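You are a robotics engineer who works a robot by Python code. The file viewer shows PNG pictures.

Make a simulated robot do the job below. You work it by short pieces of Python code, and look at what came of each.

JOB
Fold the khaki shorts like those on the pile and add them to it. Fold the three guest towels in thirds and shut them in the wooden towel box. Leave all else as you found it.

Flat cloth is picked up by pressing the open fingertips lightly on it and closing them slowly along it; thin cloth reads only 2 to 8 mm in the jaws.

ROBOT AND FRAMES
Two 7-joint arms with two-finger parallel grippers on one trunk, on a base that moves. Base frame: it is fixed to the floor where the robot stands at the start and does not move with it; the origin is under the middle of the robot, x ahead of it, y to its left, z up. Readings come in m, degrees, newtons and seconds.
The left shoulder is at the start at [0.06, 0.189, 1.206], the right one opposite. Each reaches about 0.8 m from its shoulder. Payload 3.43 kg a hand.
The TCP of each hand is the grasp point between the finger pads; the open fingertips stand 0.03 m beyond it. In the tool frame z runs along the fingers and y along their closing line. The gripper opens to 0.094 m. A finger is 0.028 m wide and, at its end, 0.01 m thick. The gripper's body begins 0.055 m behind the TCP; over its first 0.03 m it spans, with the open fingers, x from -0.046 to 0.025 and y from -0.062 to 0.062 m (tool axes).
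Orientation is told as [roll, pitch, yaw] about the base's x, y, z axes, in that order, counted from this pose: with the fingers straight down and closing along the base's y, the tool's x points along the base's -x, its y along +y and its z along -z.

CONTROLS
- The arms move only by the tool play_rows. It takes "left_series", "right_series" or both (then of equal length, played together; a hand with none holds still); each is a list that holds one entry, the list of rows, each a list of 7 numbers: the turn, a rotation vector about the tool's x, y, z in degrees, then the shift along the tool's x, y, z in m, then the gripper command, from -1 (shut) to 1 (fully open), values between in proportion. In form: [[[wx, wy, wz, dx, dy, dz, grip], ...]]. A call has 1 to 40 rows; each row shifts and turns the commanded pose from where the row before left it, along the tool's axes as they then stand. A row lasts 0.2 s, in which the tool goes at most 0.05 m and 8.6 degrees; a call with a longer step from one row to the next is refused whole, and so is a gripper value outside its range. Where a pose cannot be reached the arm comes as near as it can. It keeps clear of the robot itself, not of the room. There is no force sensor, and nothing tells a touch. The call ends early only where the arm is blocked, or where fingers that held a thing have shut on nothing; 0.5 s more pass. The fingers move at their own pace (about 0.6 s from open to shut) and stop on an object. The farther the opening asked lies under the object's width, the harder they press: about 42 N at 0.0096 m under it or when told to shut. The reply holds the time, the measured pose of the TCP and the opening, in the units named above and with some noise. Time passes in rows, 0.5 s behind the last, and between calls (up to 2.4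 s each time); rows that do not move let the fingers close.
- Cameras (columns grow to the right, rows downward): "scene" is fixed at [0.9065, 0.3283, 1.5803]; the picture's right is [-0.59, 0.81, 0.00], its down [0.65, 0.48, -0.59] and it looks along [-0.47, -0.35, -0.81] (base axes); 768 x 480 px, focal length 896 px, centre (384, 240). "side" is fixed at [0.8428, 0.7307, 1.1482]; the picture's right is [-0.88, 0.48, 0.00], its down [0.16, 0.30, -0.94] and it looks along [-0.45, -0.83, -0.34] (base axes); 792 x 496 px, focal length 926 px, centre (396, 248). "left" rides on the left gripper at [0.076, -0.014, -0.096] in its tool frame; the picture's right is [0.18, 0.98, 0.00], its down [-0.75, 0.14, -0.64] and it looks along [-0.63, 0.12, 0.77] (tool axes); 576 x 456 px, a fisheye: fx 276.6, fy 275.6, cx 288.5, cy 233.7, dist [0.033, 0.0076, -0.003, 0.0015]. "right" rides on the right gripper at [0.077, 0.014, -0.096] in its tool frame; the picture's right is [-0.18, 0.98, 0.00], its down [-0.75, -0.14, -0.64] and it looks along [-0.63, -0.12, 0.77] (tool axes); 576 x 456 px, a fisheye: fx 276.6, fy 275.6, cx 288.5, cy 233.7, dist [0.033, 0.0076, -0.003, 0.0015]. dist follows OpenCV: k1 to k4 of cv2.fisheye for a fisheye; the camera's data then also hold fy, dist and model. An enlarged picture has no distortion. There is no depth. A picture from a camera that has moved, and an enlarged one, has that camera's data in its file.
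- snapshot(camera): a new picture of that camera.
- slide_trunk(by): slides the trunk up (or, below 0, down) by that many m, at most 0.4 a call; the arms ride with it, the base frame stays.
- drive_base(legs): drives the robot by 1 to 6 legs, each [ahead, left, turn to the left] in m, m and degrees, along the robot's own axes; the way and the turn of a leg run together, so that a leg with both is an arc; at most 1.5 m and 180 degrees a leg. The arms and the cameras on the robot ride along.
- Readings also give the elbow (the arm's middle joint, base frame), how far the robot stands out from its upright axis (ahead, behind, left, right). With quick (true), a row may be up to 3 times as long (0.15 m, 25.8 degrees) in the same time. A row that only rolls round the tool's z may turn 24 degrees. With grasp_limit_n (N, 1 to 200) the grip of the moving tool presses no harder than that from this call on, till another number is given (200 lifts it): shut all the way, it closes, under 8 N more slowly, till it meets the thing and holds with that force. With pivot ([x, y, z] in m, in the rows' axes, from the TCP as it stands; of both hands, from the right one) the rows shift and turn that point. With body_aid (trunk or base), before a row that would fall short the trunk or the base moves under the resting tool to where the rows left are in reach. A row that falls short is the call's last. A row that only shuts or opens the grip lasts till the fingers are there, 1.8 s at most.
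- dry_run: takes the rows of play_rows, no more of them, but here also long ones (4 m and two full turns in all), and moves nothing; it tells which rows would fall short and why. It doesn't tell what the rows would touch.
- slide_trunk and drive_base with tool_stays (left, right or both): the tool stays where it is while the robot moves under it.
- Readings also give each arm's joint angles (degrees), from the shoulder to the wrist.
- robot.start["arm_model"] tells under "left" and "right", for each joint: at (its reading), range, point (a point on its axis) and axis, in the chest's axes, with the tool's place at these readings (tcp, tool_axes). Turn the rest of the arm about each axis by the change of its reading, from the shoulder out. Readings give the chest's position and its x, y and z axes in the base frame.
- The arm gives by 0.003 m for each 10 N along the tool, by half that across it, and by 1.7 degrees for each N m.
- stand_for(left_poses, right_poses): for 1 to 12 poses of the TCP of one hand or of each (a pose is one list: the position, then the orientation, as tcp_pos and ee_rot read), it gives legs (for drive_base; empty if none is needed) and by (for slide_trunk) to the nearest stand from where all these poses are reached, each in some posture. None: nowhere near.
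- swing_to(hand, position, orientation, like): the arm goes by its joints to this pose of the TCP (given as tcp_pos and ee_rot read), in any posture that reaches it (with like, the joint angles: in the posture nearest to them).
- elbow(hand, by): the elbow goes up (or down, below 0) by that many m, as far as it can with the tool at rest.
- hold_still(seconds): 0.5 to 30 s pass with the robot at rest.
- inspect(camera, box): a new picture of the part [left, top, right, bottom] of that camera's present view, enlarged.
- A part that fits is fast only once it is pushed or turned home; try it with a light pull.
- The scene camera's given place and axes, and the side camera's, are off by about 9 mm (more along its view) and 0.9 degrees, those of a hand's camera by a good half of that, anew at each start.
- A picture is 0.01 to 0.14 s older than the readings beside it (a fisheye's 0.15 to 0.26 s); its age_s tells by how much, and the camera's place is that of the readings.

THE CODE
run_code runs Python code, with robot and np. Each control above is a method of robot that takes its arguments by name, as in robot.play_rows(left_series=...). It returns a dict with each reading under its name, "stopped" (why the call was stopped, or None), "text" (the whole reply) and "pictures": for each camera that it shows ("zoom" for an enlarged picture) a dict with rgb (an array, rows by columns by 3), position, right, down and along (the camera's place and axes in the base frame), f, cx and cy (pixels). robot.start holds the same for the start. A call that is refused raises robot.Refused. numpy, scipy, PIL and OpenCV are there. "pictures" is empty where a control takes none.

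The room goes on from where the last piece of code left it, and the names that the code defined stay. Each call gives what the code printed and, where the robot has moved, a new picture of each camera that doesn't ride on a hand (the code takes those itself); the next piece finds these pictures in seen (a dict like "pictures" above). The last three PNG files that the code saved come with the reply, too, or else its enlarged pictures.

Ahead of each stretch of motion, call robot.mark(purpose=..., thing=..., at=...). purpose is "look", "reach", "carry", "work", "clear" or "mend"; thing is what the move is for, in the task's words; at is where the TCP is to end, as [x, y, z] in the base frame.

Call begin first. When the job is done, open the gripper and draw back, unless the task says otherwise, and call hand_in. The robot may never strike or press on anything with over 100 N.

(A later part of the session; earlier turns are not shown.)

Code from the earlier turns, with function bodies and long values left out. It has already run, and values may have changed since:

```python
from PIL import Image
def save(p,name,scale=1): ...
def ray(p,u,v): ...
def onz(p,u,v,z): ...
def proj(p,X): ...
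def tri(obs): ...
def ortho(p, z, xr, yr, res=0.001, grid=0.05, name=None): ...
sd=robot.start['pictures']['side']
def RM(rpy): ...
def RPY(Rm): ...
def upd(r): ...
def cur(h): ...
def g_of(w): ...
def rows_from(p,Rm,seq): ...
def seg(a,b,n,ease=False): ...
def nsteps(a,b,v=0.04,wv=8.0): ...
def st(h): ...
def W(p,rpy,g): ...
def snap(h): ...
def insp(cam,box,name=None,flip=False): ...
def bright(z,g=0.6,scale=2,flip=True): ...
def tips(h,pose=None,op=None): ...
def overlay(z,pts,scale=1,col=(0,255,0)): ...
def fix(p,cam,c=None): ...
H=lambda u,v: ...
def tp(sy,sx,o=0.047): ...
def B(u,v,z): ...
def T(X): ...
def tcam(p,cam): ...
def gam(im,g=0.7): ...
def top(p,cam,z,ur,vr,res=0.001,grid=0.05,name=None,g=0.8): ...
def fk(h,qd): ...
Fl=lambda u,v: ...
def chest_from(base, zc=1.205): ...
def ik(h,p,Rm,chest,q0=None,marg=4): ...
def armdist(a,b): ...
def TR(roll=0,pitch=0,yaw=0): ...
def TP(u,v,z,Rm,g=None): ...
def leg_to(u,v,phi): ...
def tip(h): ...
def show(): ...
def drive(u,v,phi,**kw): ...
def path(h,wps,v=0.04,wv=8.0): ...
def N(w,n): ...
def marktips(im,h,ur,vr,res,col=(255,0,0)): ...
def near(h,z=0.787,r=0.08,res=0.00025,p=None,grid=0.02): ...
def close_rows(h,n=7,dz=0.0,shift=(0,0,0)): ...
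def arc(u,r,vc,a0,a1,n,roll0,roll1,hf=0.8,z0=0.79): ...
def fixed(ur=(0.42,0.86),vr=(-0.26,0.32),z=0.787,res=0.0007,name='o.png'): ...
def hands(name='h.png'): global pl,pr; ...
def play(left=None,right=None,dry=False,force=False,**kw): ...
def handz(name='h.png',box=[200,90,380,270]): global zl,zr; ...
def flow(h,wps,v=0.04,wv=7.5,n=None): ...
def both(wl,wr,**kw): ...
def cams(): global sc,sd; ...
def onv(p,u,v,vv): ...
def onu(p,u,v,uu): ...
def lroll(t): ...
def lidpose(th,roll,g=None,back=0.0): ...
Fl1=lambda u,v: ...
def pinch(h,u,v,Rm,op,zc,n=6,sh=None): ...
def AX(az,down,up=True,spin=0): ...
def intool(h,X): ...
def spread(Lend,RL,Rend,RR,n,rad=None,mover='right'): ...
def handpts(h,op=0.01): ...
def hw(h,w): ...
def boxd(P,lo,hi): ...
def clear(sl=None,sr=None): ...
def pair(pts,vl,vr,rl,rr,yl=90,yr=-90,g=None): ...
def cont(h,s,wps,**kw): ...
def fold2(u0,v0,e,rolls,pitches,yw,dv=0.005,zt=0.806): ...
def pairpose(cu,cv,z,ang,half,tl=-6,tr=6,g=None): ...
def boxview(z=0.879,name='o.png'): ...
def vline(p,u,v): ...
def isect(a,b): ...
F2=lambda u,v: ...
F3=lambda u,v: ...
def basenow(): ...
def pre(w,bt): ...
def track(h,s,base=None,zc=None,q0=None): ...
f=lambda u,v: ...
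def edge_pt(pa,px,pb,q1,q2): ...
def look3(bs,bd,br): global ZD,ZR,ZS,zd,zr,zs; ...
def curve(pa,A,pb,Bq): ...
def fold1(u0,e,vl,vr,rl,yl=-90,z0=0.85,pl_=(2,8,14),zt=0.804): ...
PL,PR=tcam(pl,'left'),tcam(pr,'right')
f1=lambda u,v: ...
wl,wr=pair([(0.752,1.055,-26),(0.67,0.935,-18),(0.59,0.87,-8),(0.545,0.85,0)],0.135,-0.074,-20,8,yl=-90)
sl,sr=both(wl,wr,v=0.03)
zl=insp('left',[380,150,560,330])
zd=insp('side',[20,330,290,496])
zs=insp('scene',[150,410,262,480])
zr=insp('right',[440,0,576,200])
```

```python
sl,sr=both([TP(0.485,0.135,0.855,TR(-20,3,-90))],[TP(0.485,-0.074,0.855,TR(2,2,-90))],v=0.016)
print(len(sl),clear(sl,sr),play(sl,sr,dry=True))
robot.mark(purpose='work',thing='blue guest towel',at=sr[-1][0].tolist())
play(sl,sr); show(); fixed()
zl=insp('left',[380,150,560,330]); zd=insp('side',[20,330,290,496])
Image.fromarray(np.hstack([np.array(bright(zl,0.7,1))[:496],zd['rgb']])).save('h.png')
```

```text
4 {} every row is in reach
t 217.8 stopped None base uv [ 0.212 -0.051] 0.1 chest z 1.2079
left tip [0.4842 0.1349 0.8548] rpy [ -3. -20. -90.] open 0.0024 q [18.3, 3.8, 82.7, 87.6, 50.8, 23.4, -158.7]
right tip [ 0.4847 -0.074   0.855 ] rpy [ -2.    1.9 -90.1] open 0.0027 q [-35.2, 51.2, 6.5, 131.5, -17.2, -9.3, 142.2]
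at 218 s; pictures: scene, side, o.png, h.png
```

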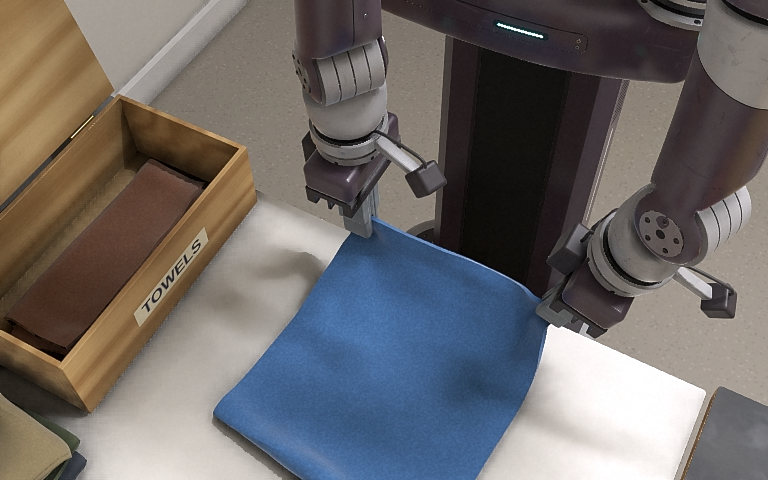

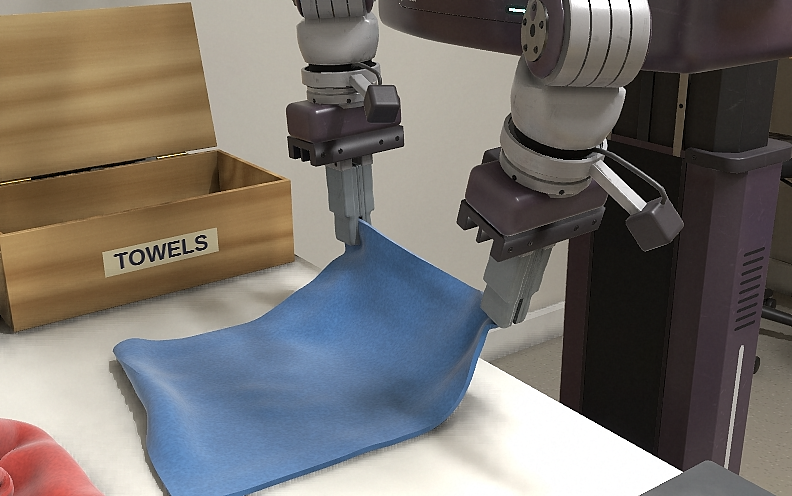

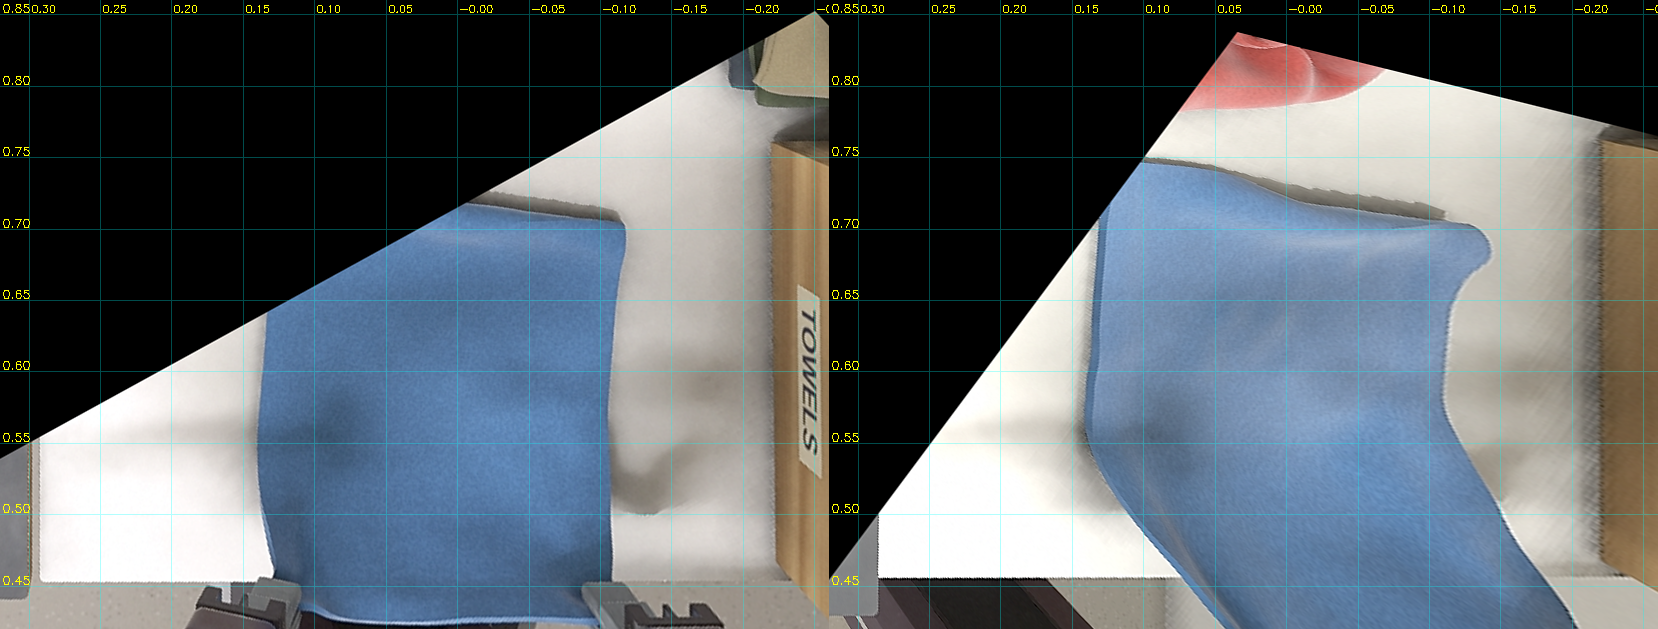

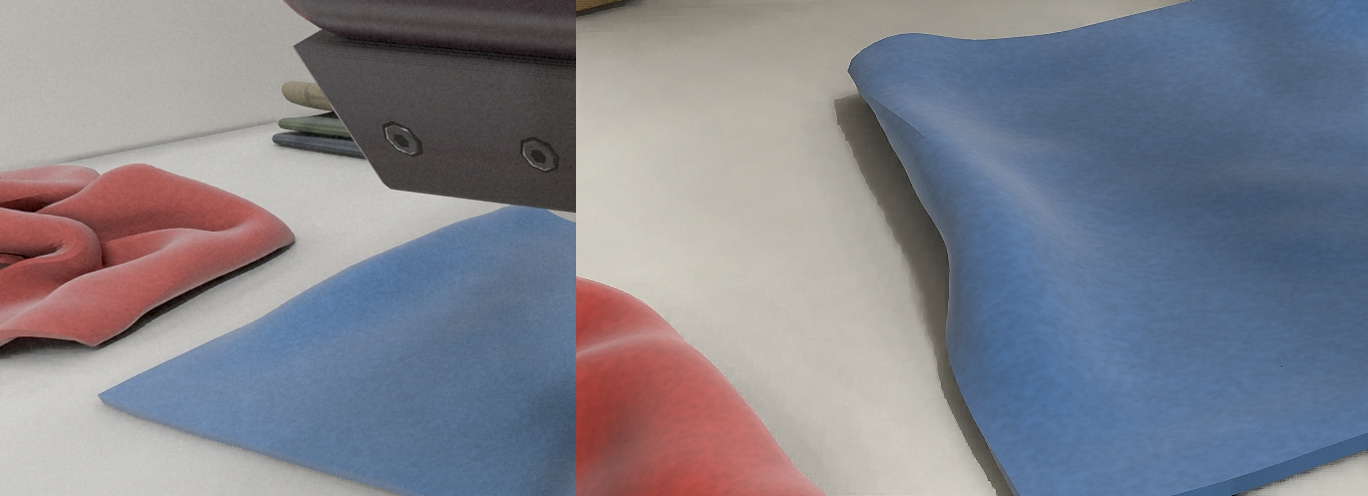

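```python
wl,wr=pair([(0.56,0.94,-4),(0.68,1.045,-13),(0.76,1.093,-19)],0.135,-0.074,-20,6,yl=-90)
sl,sr=both(wl,wr,v=0.036)
print(len(sl),clear(sl,sr),play(sl,sr,dry=True))
robot.mark(purpose='mend',thing='blue guest towel',at=sr[-1][0].tolist())
play(sl,sr); show(); hands()
```

```text
10 {} right hand would fall short: row 3, 4, 5, 6, 7, 8, 9, 10 (row 3: joint 7 at its end (1 is at the shoulder); short by 0.023 m and 1.0 degrees; another posture of the arm reaches the last pose; with body_aid the robot looks for a place from which the rows are in reach)
Traceback (most recent call last):
  File "code123", line 5, in <module>
    play(sl,sr); show(); hands()
    ~~~~^^^^^^^
  File "code24", line 7, in play
    if 'fall short' in t: raise RuntimeError(t)
                          ^^^^^^^^^^^^^^^^^^^^^
RuntimeError: right hand would fall short: row 3, 4, 5, 6, 7, 8, 9, 10 (row 3: joint 7 at its end (1 is at the shoulder); short by 0.023 m and 1.0 degrees; another posture of the arm reaches the last pose; with body_aid the robot looks for a place from which the rows are in reach)
at 218 s; pictures: scene, side
```

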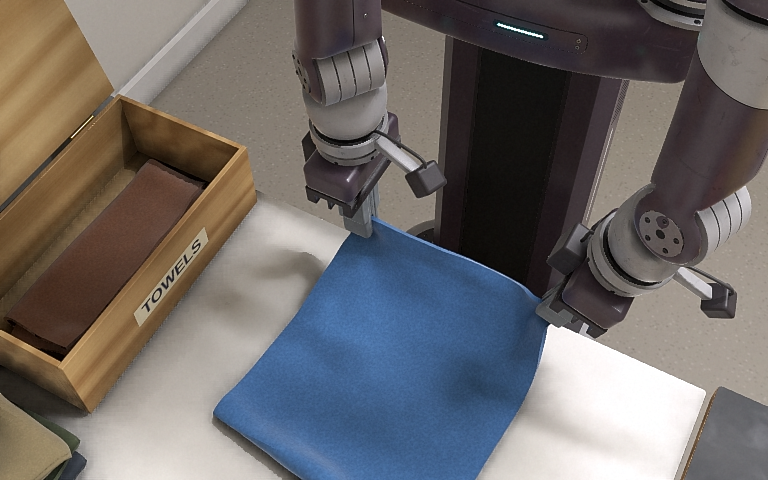

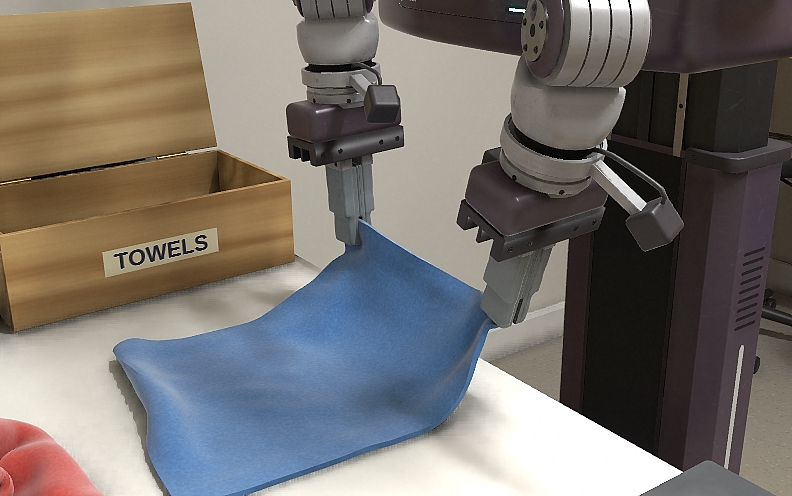

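```python
up=[(0.56,0.94,-4),(0.68,1.045,-13),(0.76,1.093,-19)]; dn=[(0.69,1.055,-15),(0.61,0.985,-9),(0.55,0.895,-3),(0.535,0.85,0)]
for rolls in((0,2,6),(-3,0,4),(-6,-2,3),(-8,-4,2)):
    wl=[TP(u,0.135,z,TR(-20,p,-90)) for u,z,p in up]; wr=[TP(u,-0.074,z,TR(r,p,-90)) for (u,z,p),r in zip(up,rolls)]
    sl,sr=both(wl,wr,v=0.036)
    wl=[TP(u,0.135,z,TR(-20,p,-90)) for u,z,p in dn]; wr=[TP(u,-0.074,z,TR(r,p,-90)) for (u,z,p),r in zip(dn,(3,1,-1,-2))]
    a,b=cont('left',sl,wl,n=10),cont('right',sr,wr,n=10); sl2,sr2=sl+a,sr+b
    wl,wr=fold1(0.535,0.61,0.135,-0.074,-20)
    a,b=cont('left',sl2,wl,n=5),cont('right',sr2,wr,n=5); sl3,sr3=sl2+a,sr2+b
    print(rolls,len(sl3),len(sr3),clear(sl3,sr3),play(sl3,sr3,dry=True)[:160]); print([x[0][4:].tolist() for x in track('right',sr3)][::2])
```

```text
(0, 2, 6) 25 25 {'Lz': (0.014, 24), 'Rz': (0.017, 24)} every row is in reach
[[-22.0, -4.0, 146.0], [-13.0, 7.0, 135.0], [-10.0, 17.0, 128.0], [-8.0, 25.0, 122.0], [-4.0, 30.0, 114.0], [-3.0, 29.0, 114.0], [-8.0, 24.0, 122.0], [-12.0, 16.0, 129.0], [-22.0, 8.0, 142.0], [-33.0, 4.0, 156.0], [-28.0, 6.0, 150.0], [-16.0, 16.0, 136.0], [-8.0, 29.0, 127.0]]
(-3, 0, 4) 25 25 {'Lz': (0.014, 24), 'Rz': (0.017, 24)} every row is in reach
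[[-17.0, -3.0, 142.0], [-22.0, 10.0, 145.0], [-16.0, 19.0, 135.0], [-12.0, 27.0, 126.0], [-7.0, 31.0, 118.0], [-6.0, 30.0, 117.0], [-8.0, 24.0, 121.0], [-12.0, 16.0, 129.0], [-21.0, 8.0, 141.0], [-30.0, 4.0, 153.0], [-26.0, 6.0, 148.0], [-16.0, 16.0, 136.0], [-8.0, 29.0, 127.0]]
(-6, -2, 3) 25 25 {'Lz': (0.014, 24), 'Rz': (0.017, 24)} every row is in reach
[[-14.0, -1.0, 139.0], [-25.0, 15.0, 149.0], [-20.0, 23.0, 139.0], [-16.0, 29.0, 129.0], [-10.0, 32.0, 120.0], [-7.0, 31.0, 118.0], [-8.0, 24.0, 121.0], [-12.0, 17.0, 129.0], [-18.0, 10.0, 139.0], [-24.0, 5.0, 147.0], [-22.0, 7.0, 144.0], [-15.0, 17.0, 135.0], [-8.0, 30.0, 127.0]]
(-8, -4, 2) 25 25 {'Lz': (0.014, 24), 'Rz': (0.017, 24)} every row is in reach
[[7.0, -2.0, 119.0], [150.0, -16.0, -25.0], [156.0, -24.0, -37.0], [160.0, -30.0, -46.0], [160.0, -31.0, -49.0], [160.0, -28.0, -49.0], [160.0, -22.0, -46.0], [160.0, -15.0, -42.0], [158.0, -8.0, -37.0], [141.0, -3.0, -18.0], [150.0, -5.0, -27.0], [160.0, -14.0, -39.0], [160.0, -24.0, -40.0]]
at 218 s; pictures: scene, side
```

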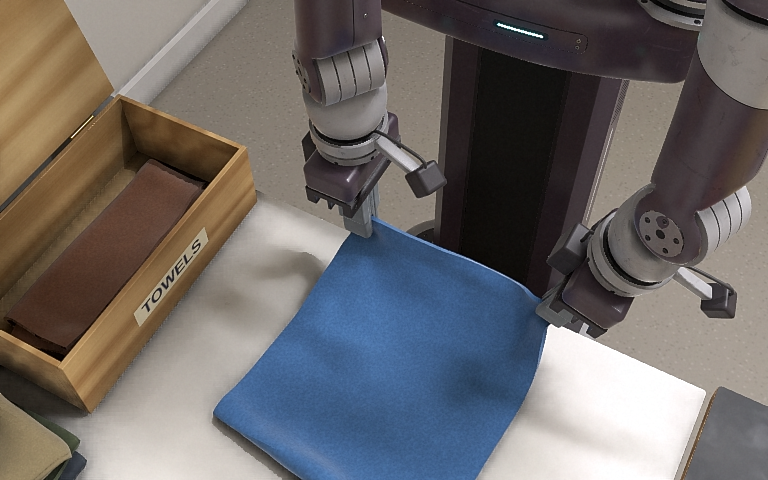

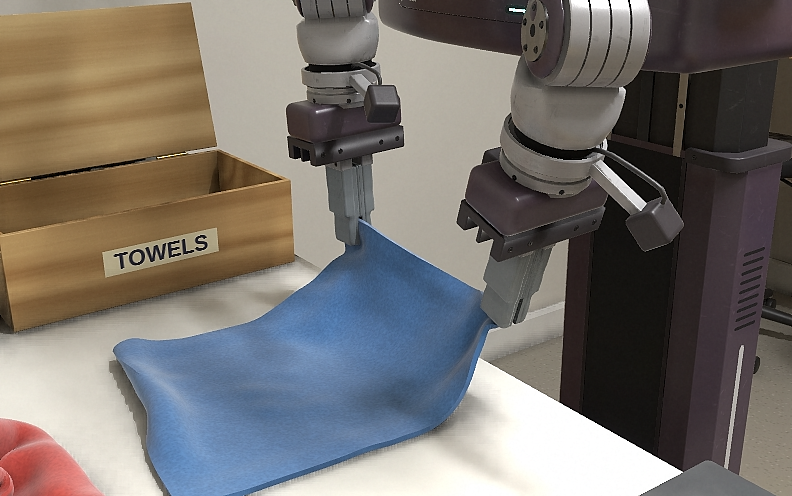

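```python
wl=[TP(u,0.135,z,TR(-20,p,-90)) for u,z,p in up]; wr=[TP(u,-0.074,z,TR(r,p,-90)) for (u,z,p),r in zip(up,(-2,0,4))]
sl,sr=both(wl,wr,v=0.036)
robot.mark(purpose='mend',thing='blue guest towel',at=sr[-1][0].tolist())
play(sl,sr); show(); hands()
```

```text
t 221.0 stopped None base uv [ 0.212 -0.051] 0.1 chest z 1.2077
left tip [0.76   0.1343 1.0923] rpy [ 18.9 -19.9 -90.1] open 0.0024 q [9.5, 9.9, 42.6, 73.4, 33.4, 42.4, -119.1]
right tip [ 0.7604 -0.0746  1.0929] rpy [ 18.8   4.2 -89.8] open 0.0027 q [-19.5, 37.0, -9.0, 100.8, -4.5, 32.0, 113.5]
at 221 s; pictures: scene, side, h.png
```

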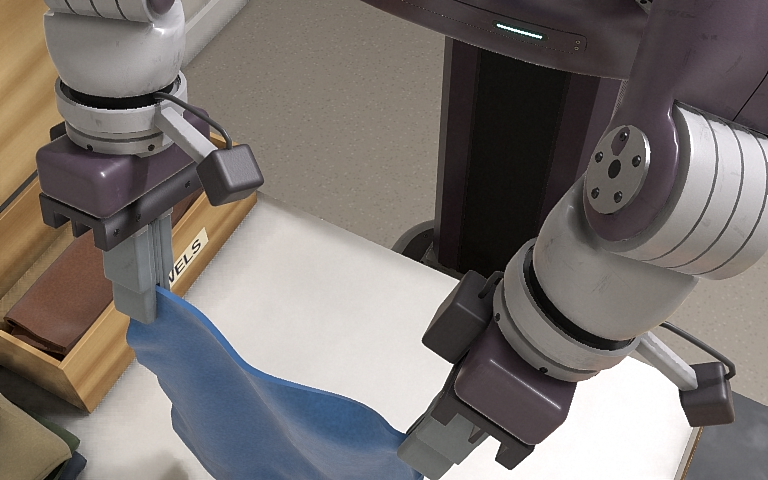

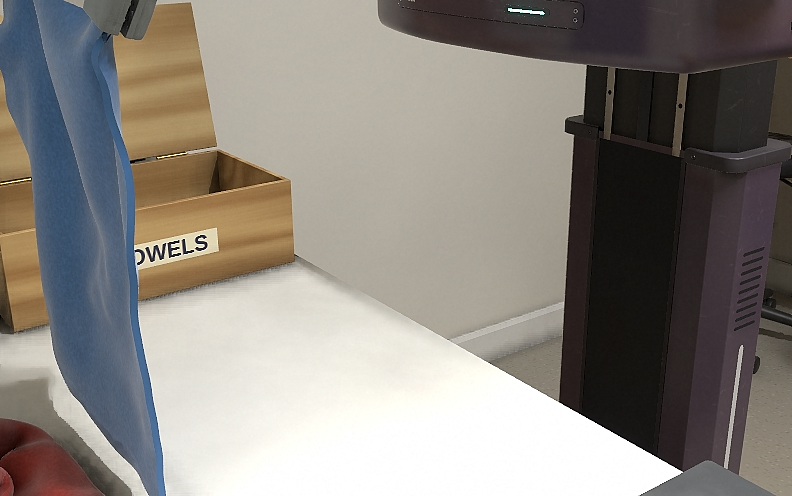

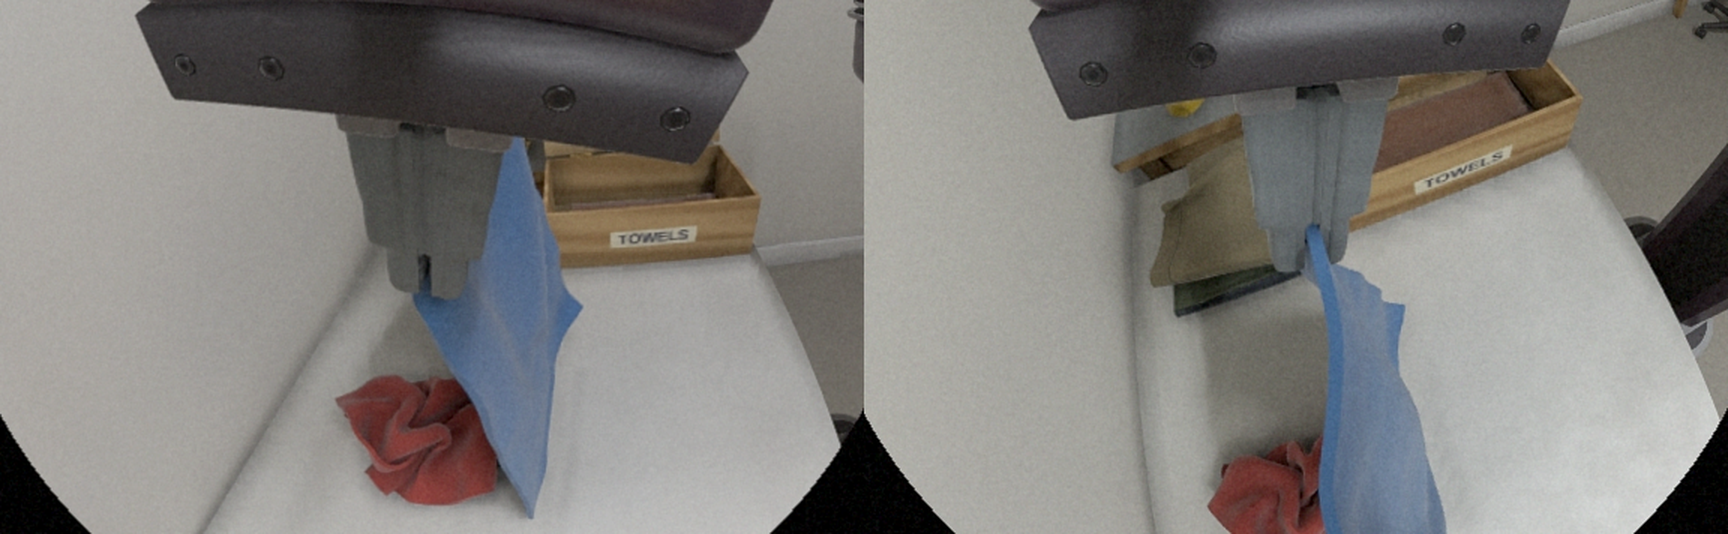

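```python
pl=snap('left'); pr=snap('right'); cams(); PL,PR=tcam(pl,'left'),tcam(pr,'right')
Image.fromarray(np.hstack([np.array(bright(pl,0.7,1)),np.array(bright(pr,0.7,1))])).resize((1728,684),Image.LANCZOS).save('h.png')
Image.fromarray(sd['rgb']).save('z1.png')
```

```text
at 224 s; pictures: h.png, z1.png
```

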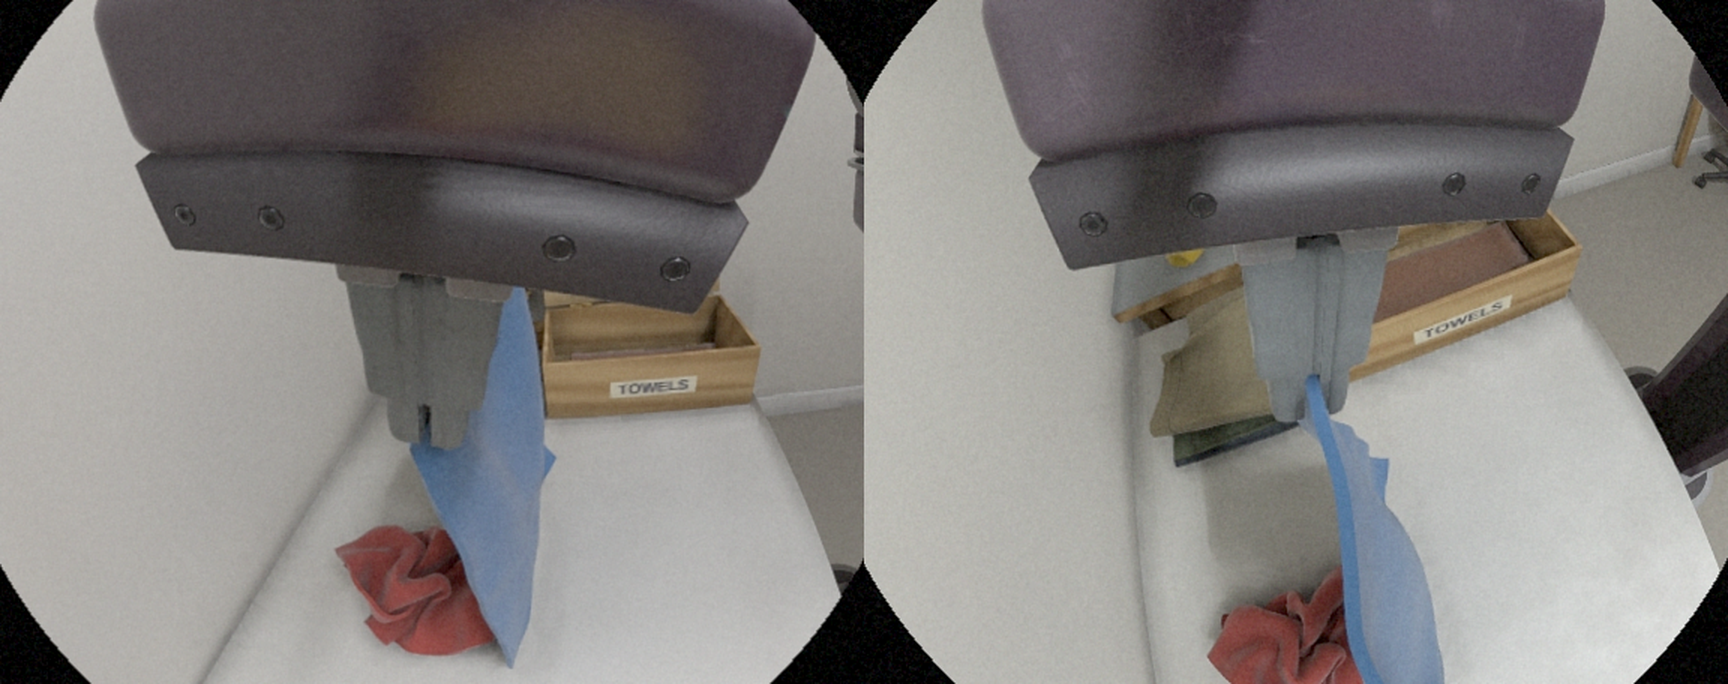

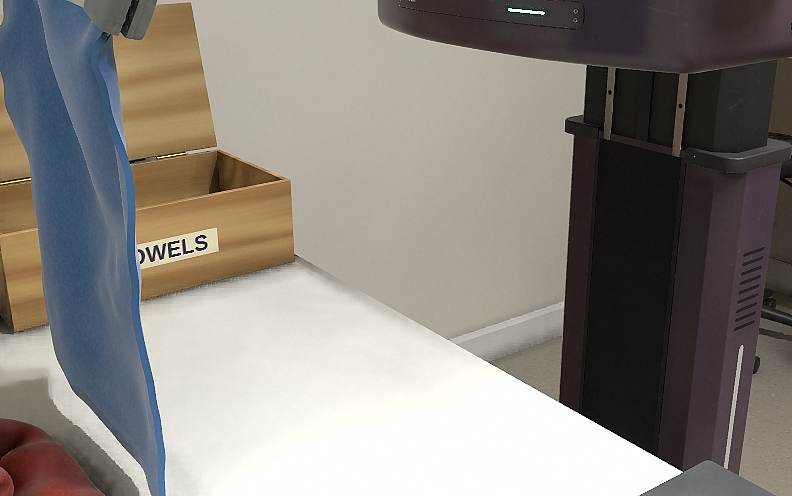

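```python
f15=lambda u,v:(575-(((u%864)+.5)/1.5-.5),455-((v+.5)/1.5-.5))
print(tri([(PL,*f15(555,458)),(PR,*f15(1388,459))]))
o,d=ray(PL,*f15(512,667)); print([ (o+d*(z-o[2])/d[2]).round(3) for z in(0.79,0.80,0.81)], [proj(sd,o+d*(z-o[2])/d[2]).round() for z in(0.79,0.80,0.81)])
```

```text
(array([ 0.7448, -0.1092,  0.8152]), [0.0023, 0.0023])
[array([0.76 , 0.129, 0.79 ]), array([0.759, 0.131, 0.8  ]), array([0.758, 0.134, 0.81 ])] [array([166., 519.]), array([169., 507.]), array([171., 495.])]
at 224 s; pictures: none, as the robot has not moved
```

```python
dn=[(0.69,1.062,-15),(0.60,0.99,-9),(0.545,0.90,-3),(0.528,0.85,0)]
wl=[TP(u,0.135,z,TR(-20,p,-90)) for u,z,p in dn]; wr=[TP(u+du,-0.075,z-dz,TR(r,p,-90)) for (u,z,p),r,dz,du in zip(dn,(3,1,-1,-2),(0.012,0.01,0.006,0.0),(0,0.003,0.006,0.008))]
sl,sr=both(wl,wr,v=0.034)
print(len(sl),clear(sl,sr))
robot.mark(purpose='work',thing='blue guest towel',at=sr[-1][0].tolist())
play(sl,sr); show(); fixed(); hands()
```

```text
11 {}
t 226.7 stopped None base uv [ 0.212 -0.051] 0.1 chest z 1.2075
left tip [0.5273 0.1343 0.8494] rpy [  0.3 -19.8 -90. ] open 0.0024 q [16.0, 7.4, 82.5, 79.7, 52.0, 24.5, -156.2]
right tip [ 0.5353 -0.0748  0.8506] rpy [  0.2  -1.8 -90. ] open 0.0027 q [-32.9, 42.1, 25.2, 110.8, -31.2, 3.1, 154.1]
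at 227 s; pictures: scene, side, o.png, h.png
```

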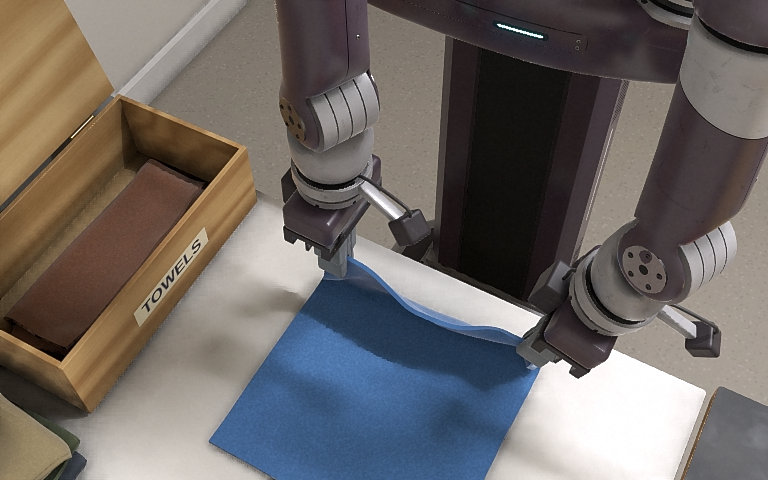

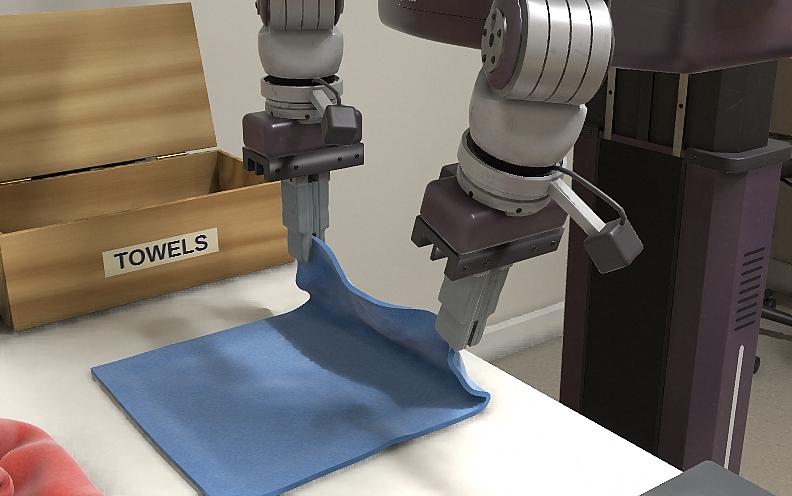

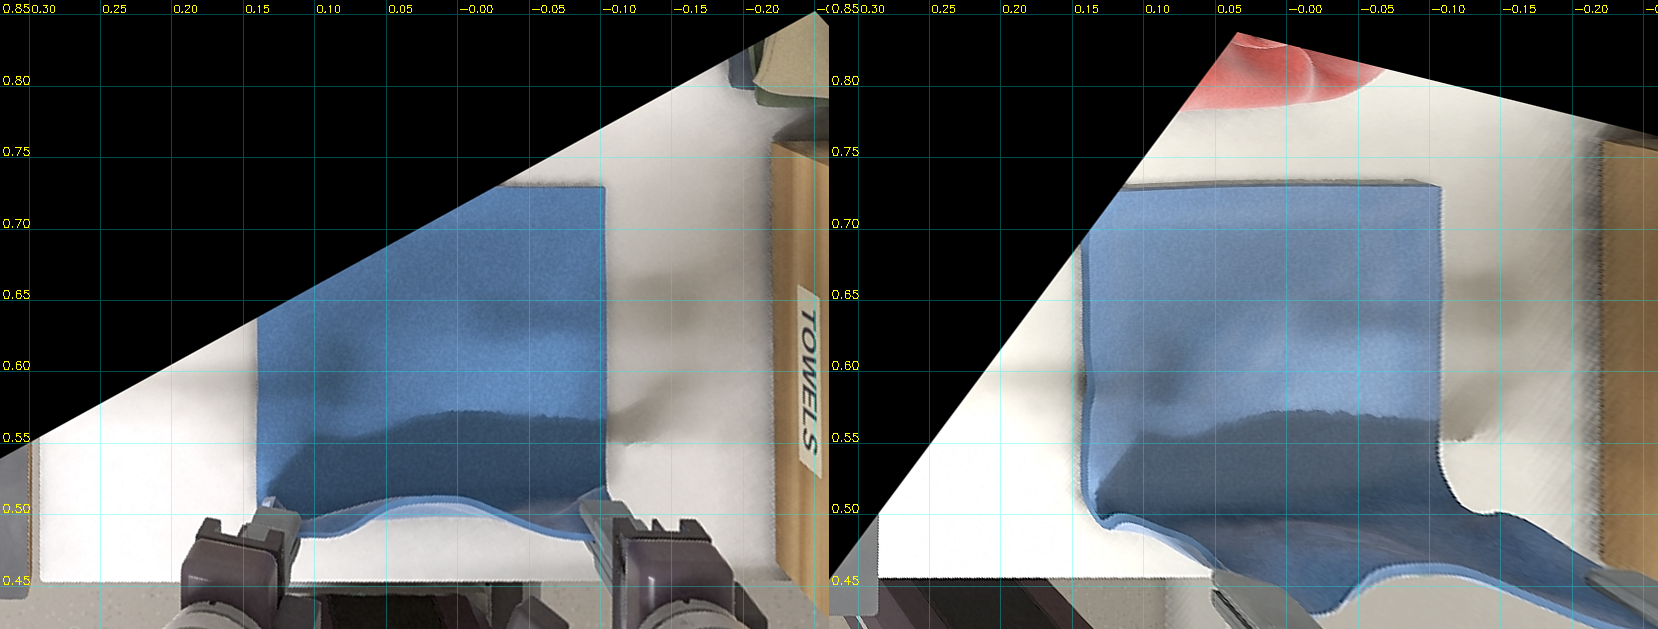

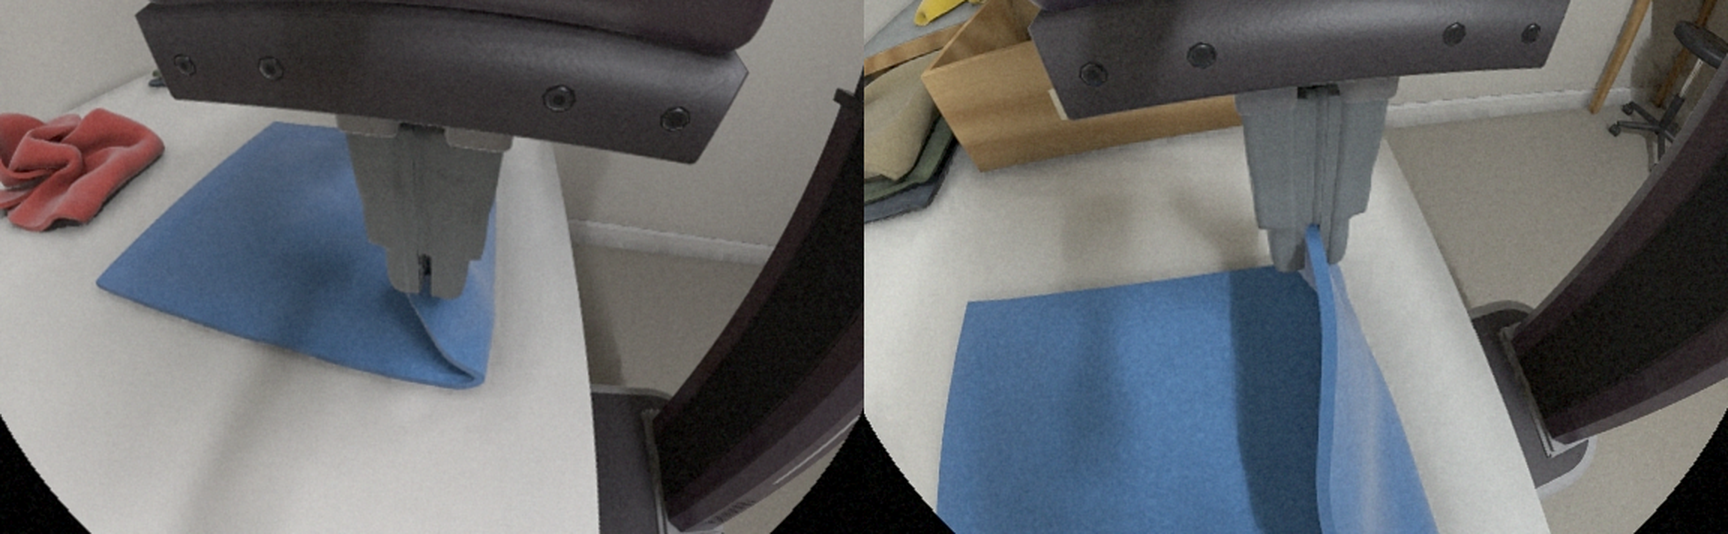

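```python
wl=[TP(u,v,z,TR(-20,p,-90)) for u,v,z,p in((0.553,0.133,0.843,2),(0.581,0.131,0.822,8),(0.596,0.130,0.805,13))]
wr=[TP(u,v,z,TR(r,p,-90)) for u,v,z,r,p in((0.553,-0.079,0.842,-4,1),(0.574,-0.083,0.822,-6,4),(0.585,-0.085,0.804,-7,9))]
sl,sr=both(wl,wr,v=0.02)
print(len(sl),clear(sl,sr))
robot.mark(purpose='work',thing='blue guest towel',at=sr[-1][0].tolist())
play(sl,sr); show(); fixed(); hands()
```

```text
5 {'Lz': (0.015, 4), 'Rz': (0.018, 4)}
t 229.3 stopped None base uv [ 0.212 -0.051] 0.1 chest z 1.2075
left tip [0.5968 0.1293 0.8057] rpy [-12.9 -19.9 -89.9] open 0.0024 q [10.0, 42.6, 55.8, 62.7, 27.4, 38.8, -126.6]
right tip [ 0.5852 -0.0859  0.8041] rpy [ -8.8  -6.9 -89.8] open 0.0027 q [-27.3, 66.1, 3.4, 100.0, -5.8, 21.4, 123.2]
at 229 s; pictures: scene, side, o.png, h.png
```

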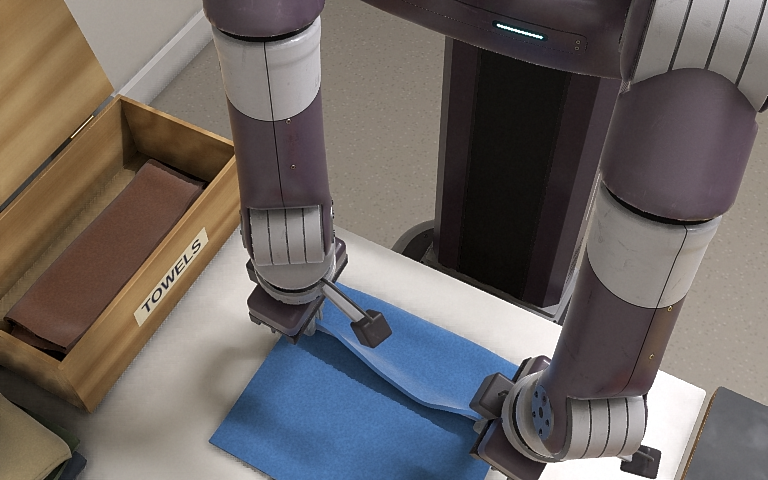

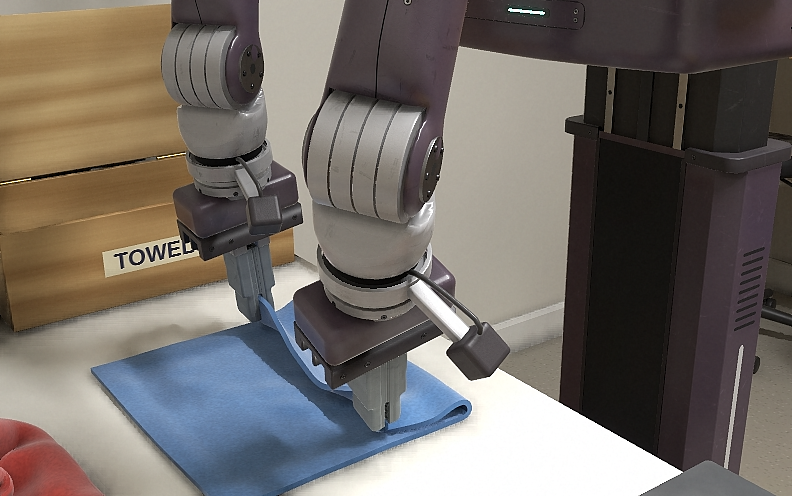

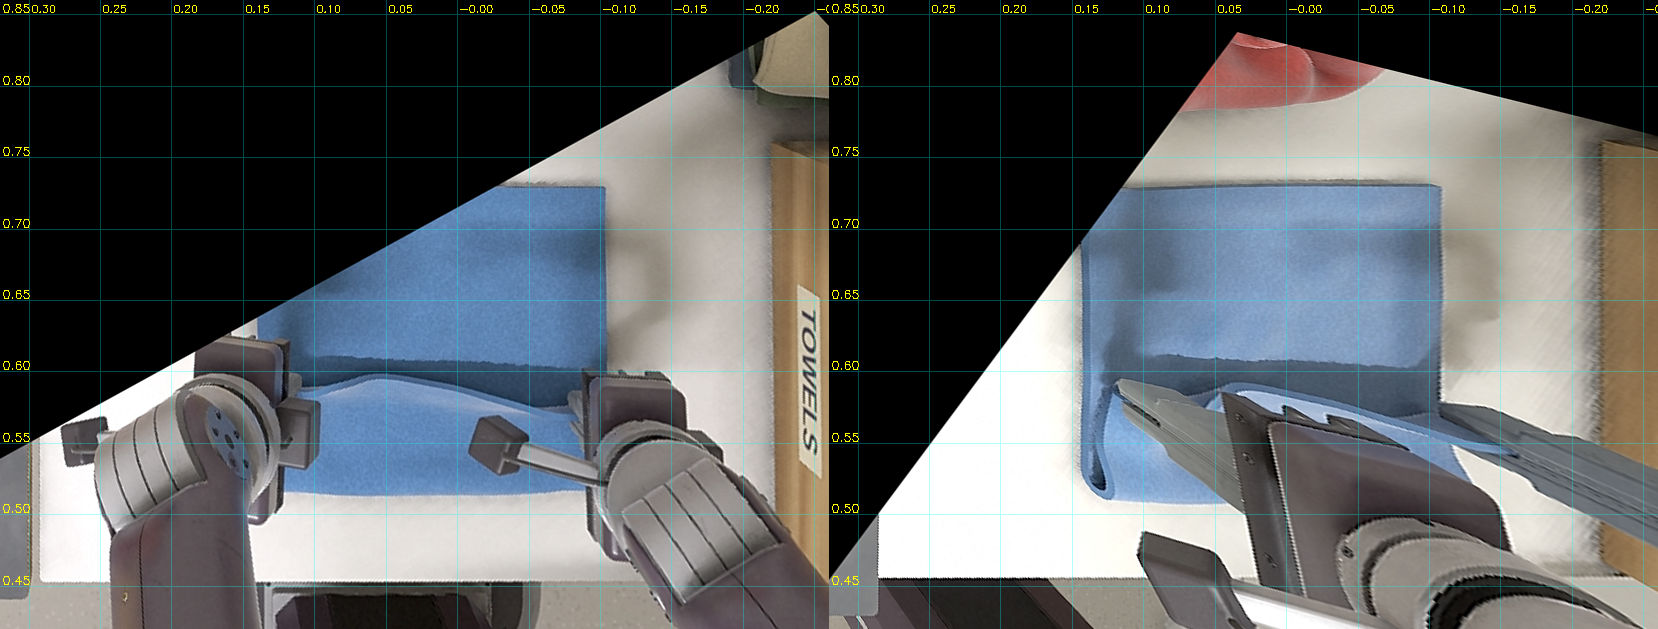

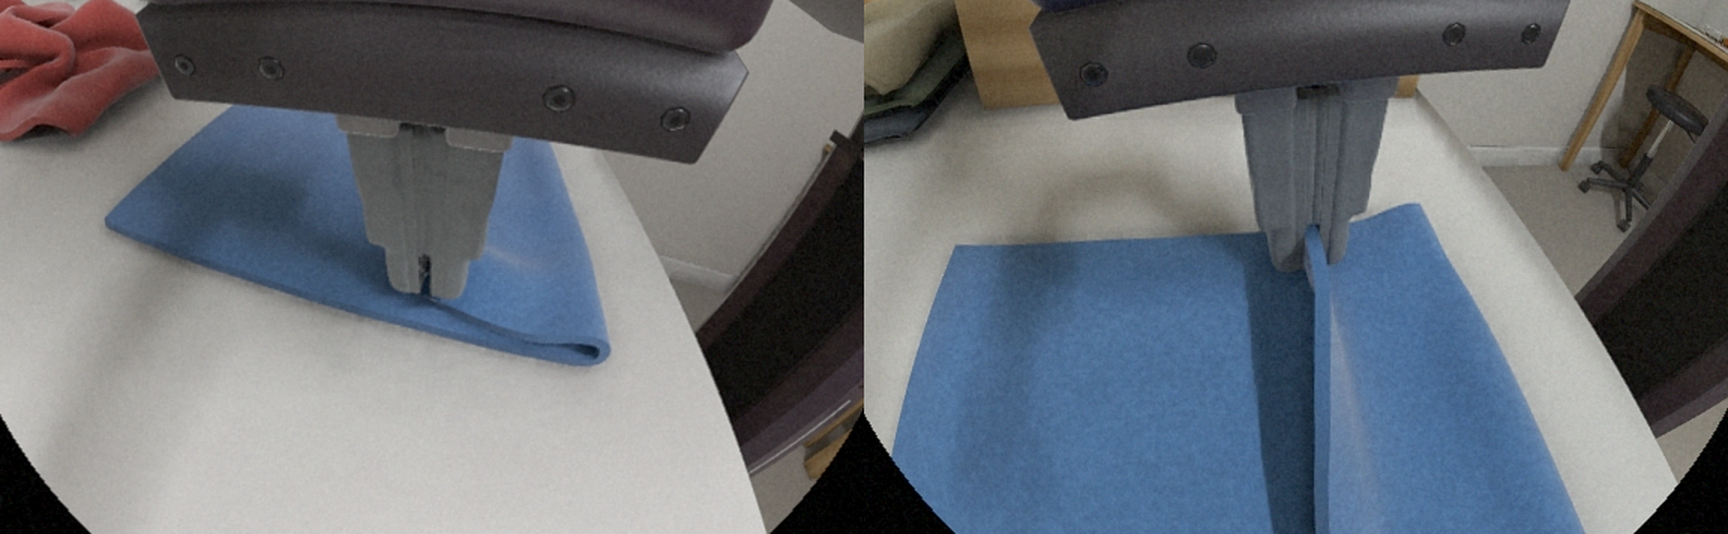

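```python
PL,PR=tcam(pl,'left'),tcam(pr,'right')
fh=lambda u,v:(575-(((u%864)+.5)/1.5-.5),455-((v+.5)/1.5-.5+100))
print('L',onz(PL,*fh(106,218),0.787),onz(PL,*fh(107,226),0.783),'crease',onz(PL,*fh(610,349),0.791))
print('R',onz(PR,*fh(956,245),0.787),'crease',onz(PR,*fh(1420,205),0.793))
a=top(pl,'left',0.787,(0.48,0.78),(0.02,0.20),0.0004,0.02); b=top(pr,'right',0.787,(0.48,0.78),(-0.14,0.04),0.0004,0.02)
Image.fromarray(np.hstack([a,b])).save('o.png')
```

```text
L [0.72156324 0.14448084 0.787     ] [0.72173859 0.14480486 0.783     ] crease [0.51638404 0.1387394  0.791     ]
R [ 0.73044027 -0.10174242  0.787     ] crease [ 0.52331129 -0.10562302  0.793     ]
at 229 s; pictures: o.png
```

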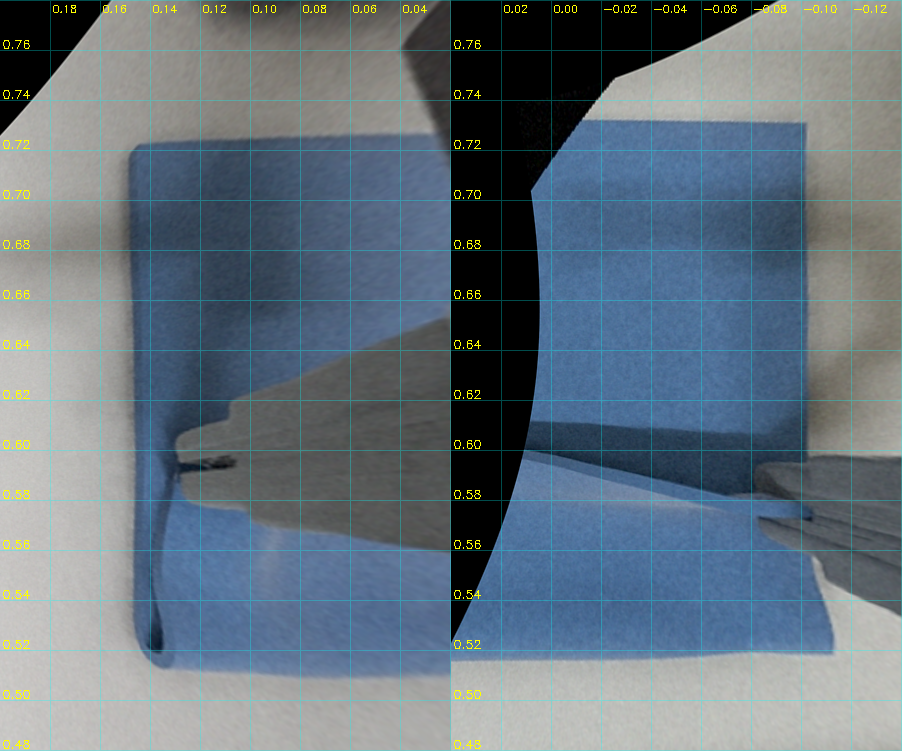

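```python
g42=g_of(0.042)
RL2,RR2=TR(-11,0,-88),TR(10,0,-88)
sl=path('left',[N(TP(0.614,0.130,0.806,TR(-20,12,-90),g42),3)]); sr=path('right',[N(TP(0.603,-0.085,0.805,TR(-7,9,-90),g42),3)])
wl=[TP(0.65,0.129,0.822,TR(-17,8,-89)),TP(0.70,0.126,0.812,RL2),TP(0.7085,0.1255,0.797,RL2)]
wr=[TP(0.645,-0.085,0.822,TR(-1,6,-89)),TP(0.706,-0.083,0.812,RR2),TP(0.7155,-0.083,0.798,RR2)]
sl+=cont('left',sl,wl,n=6); sr+=cont('right',sr,wr,n=6)
sl+=cont('left',sl,[TP(0.7085,0.1255,0.7845,RL2)],n=1); sr+=cont('right',sr,[TP(0.7155,-0.083,0.7855,RR2)],n=1)
print(len(sl),len(sr),clear(sl,sr))
robot.mark(purpose='reach',thing='blue guest towel',at=sr[-1][0].tolist())
play(sl,sr); show(); fixed(); handz()
```

```text
10 10 {'Lz': (-0.001, 9), 'Rz': (-0.0, 9)}
t 231.7 stopped None base uv [ 0.212 -0.051] 0.1 chest z 1.2082
left tip [0.7096 0.1248 0.7867] rpy [ -0.5 -10.7 -88. ] open 0.0413 q [3.6, 53.5, 46.7, 51.5, 21.3, 30.8, -110.2]
right tip [ 0.7156 -0.0842  0.7867] rpy [  0.5   9.8 -88. ] open 0.0416 q [-14.3, 75.1, 0.8, 81.0, 25.6, 22.5, 78.8]
at 232 s; pictures: scene, side, o.png, h.png
```

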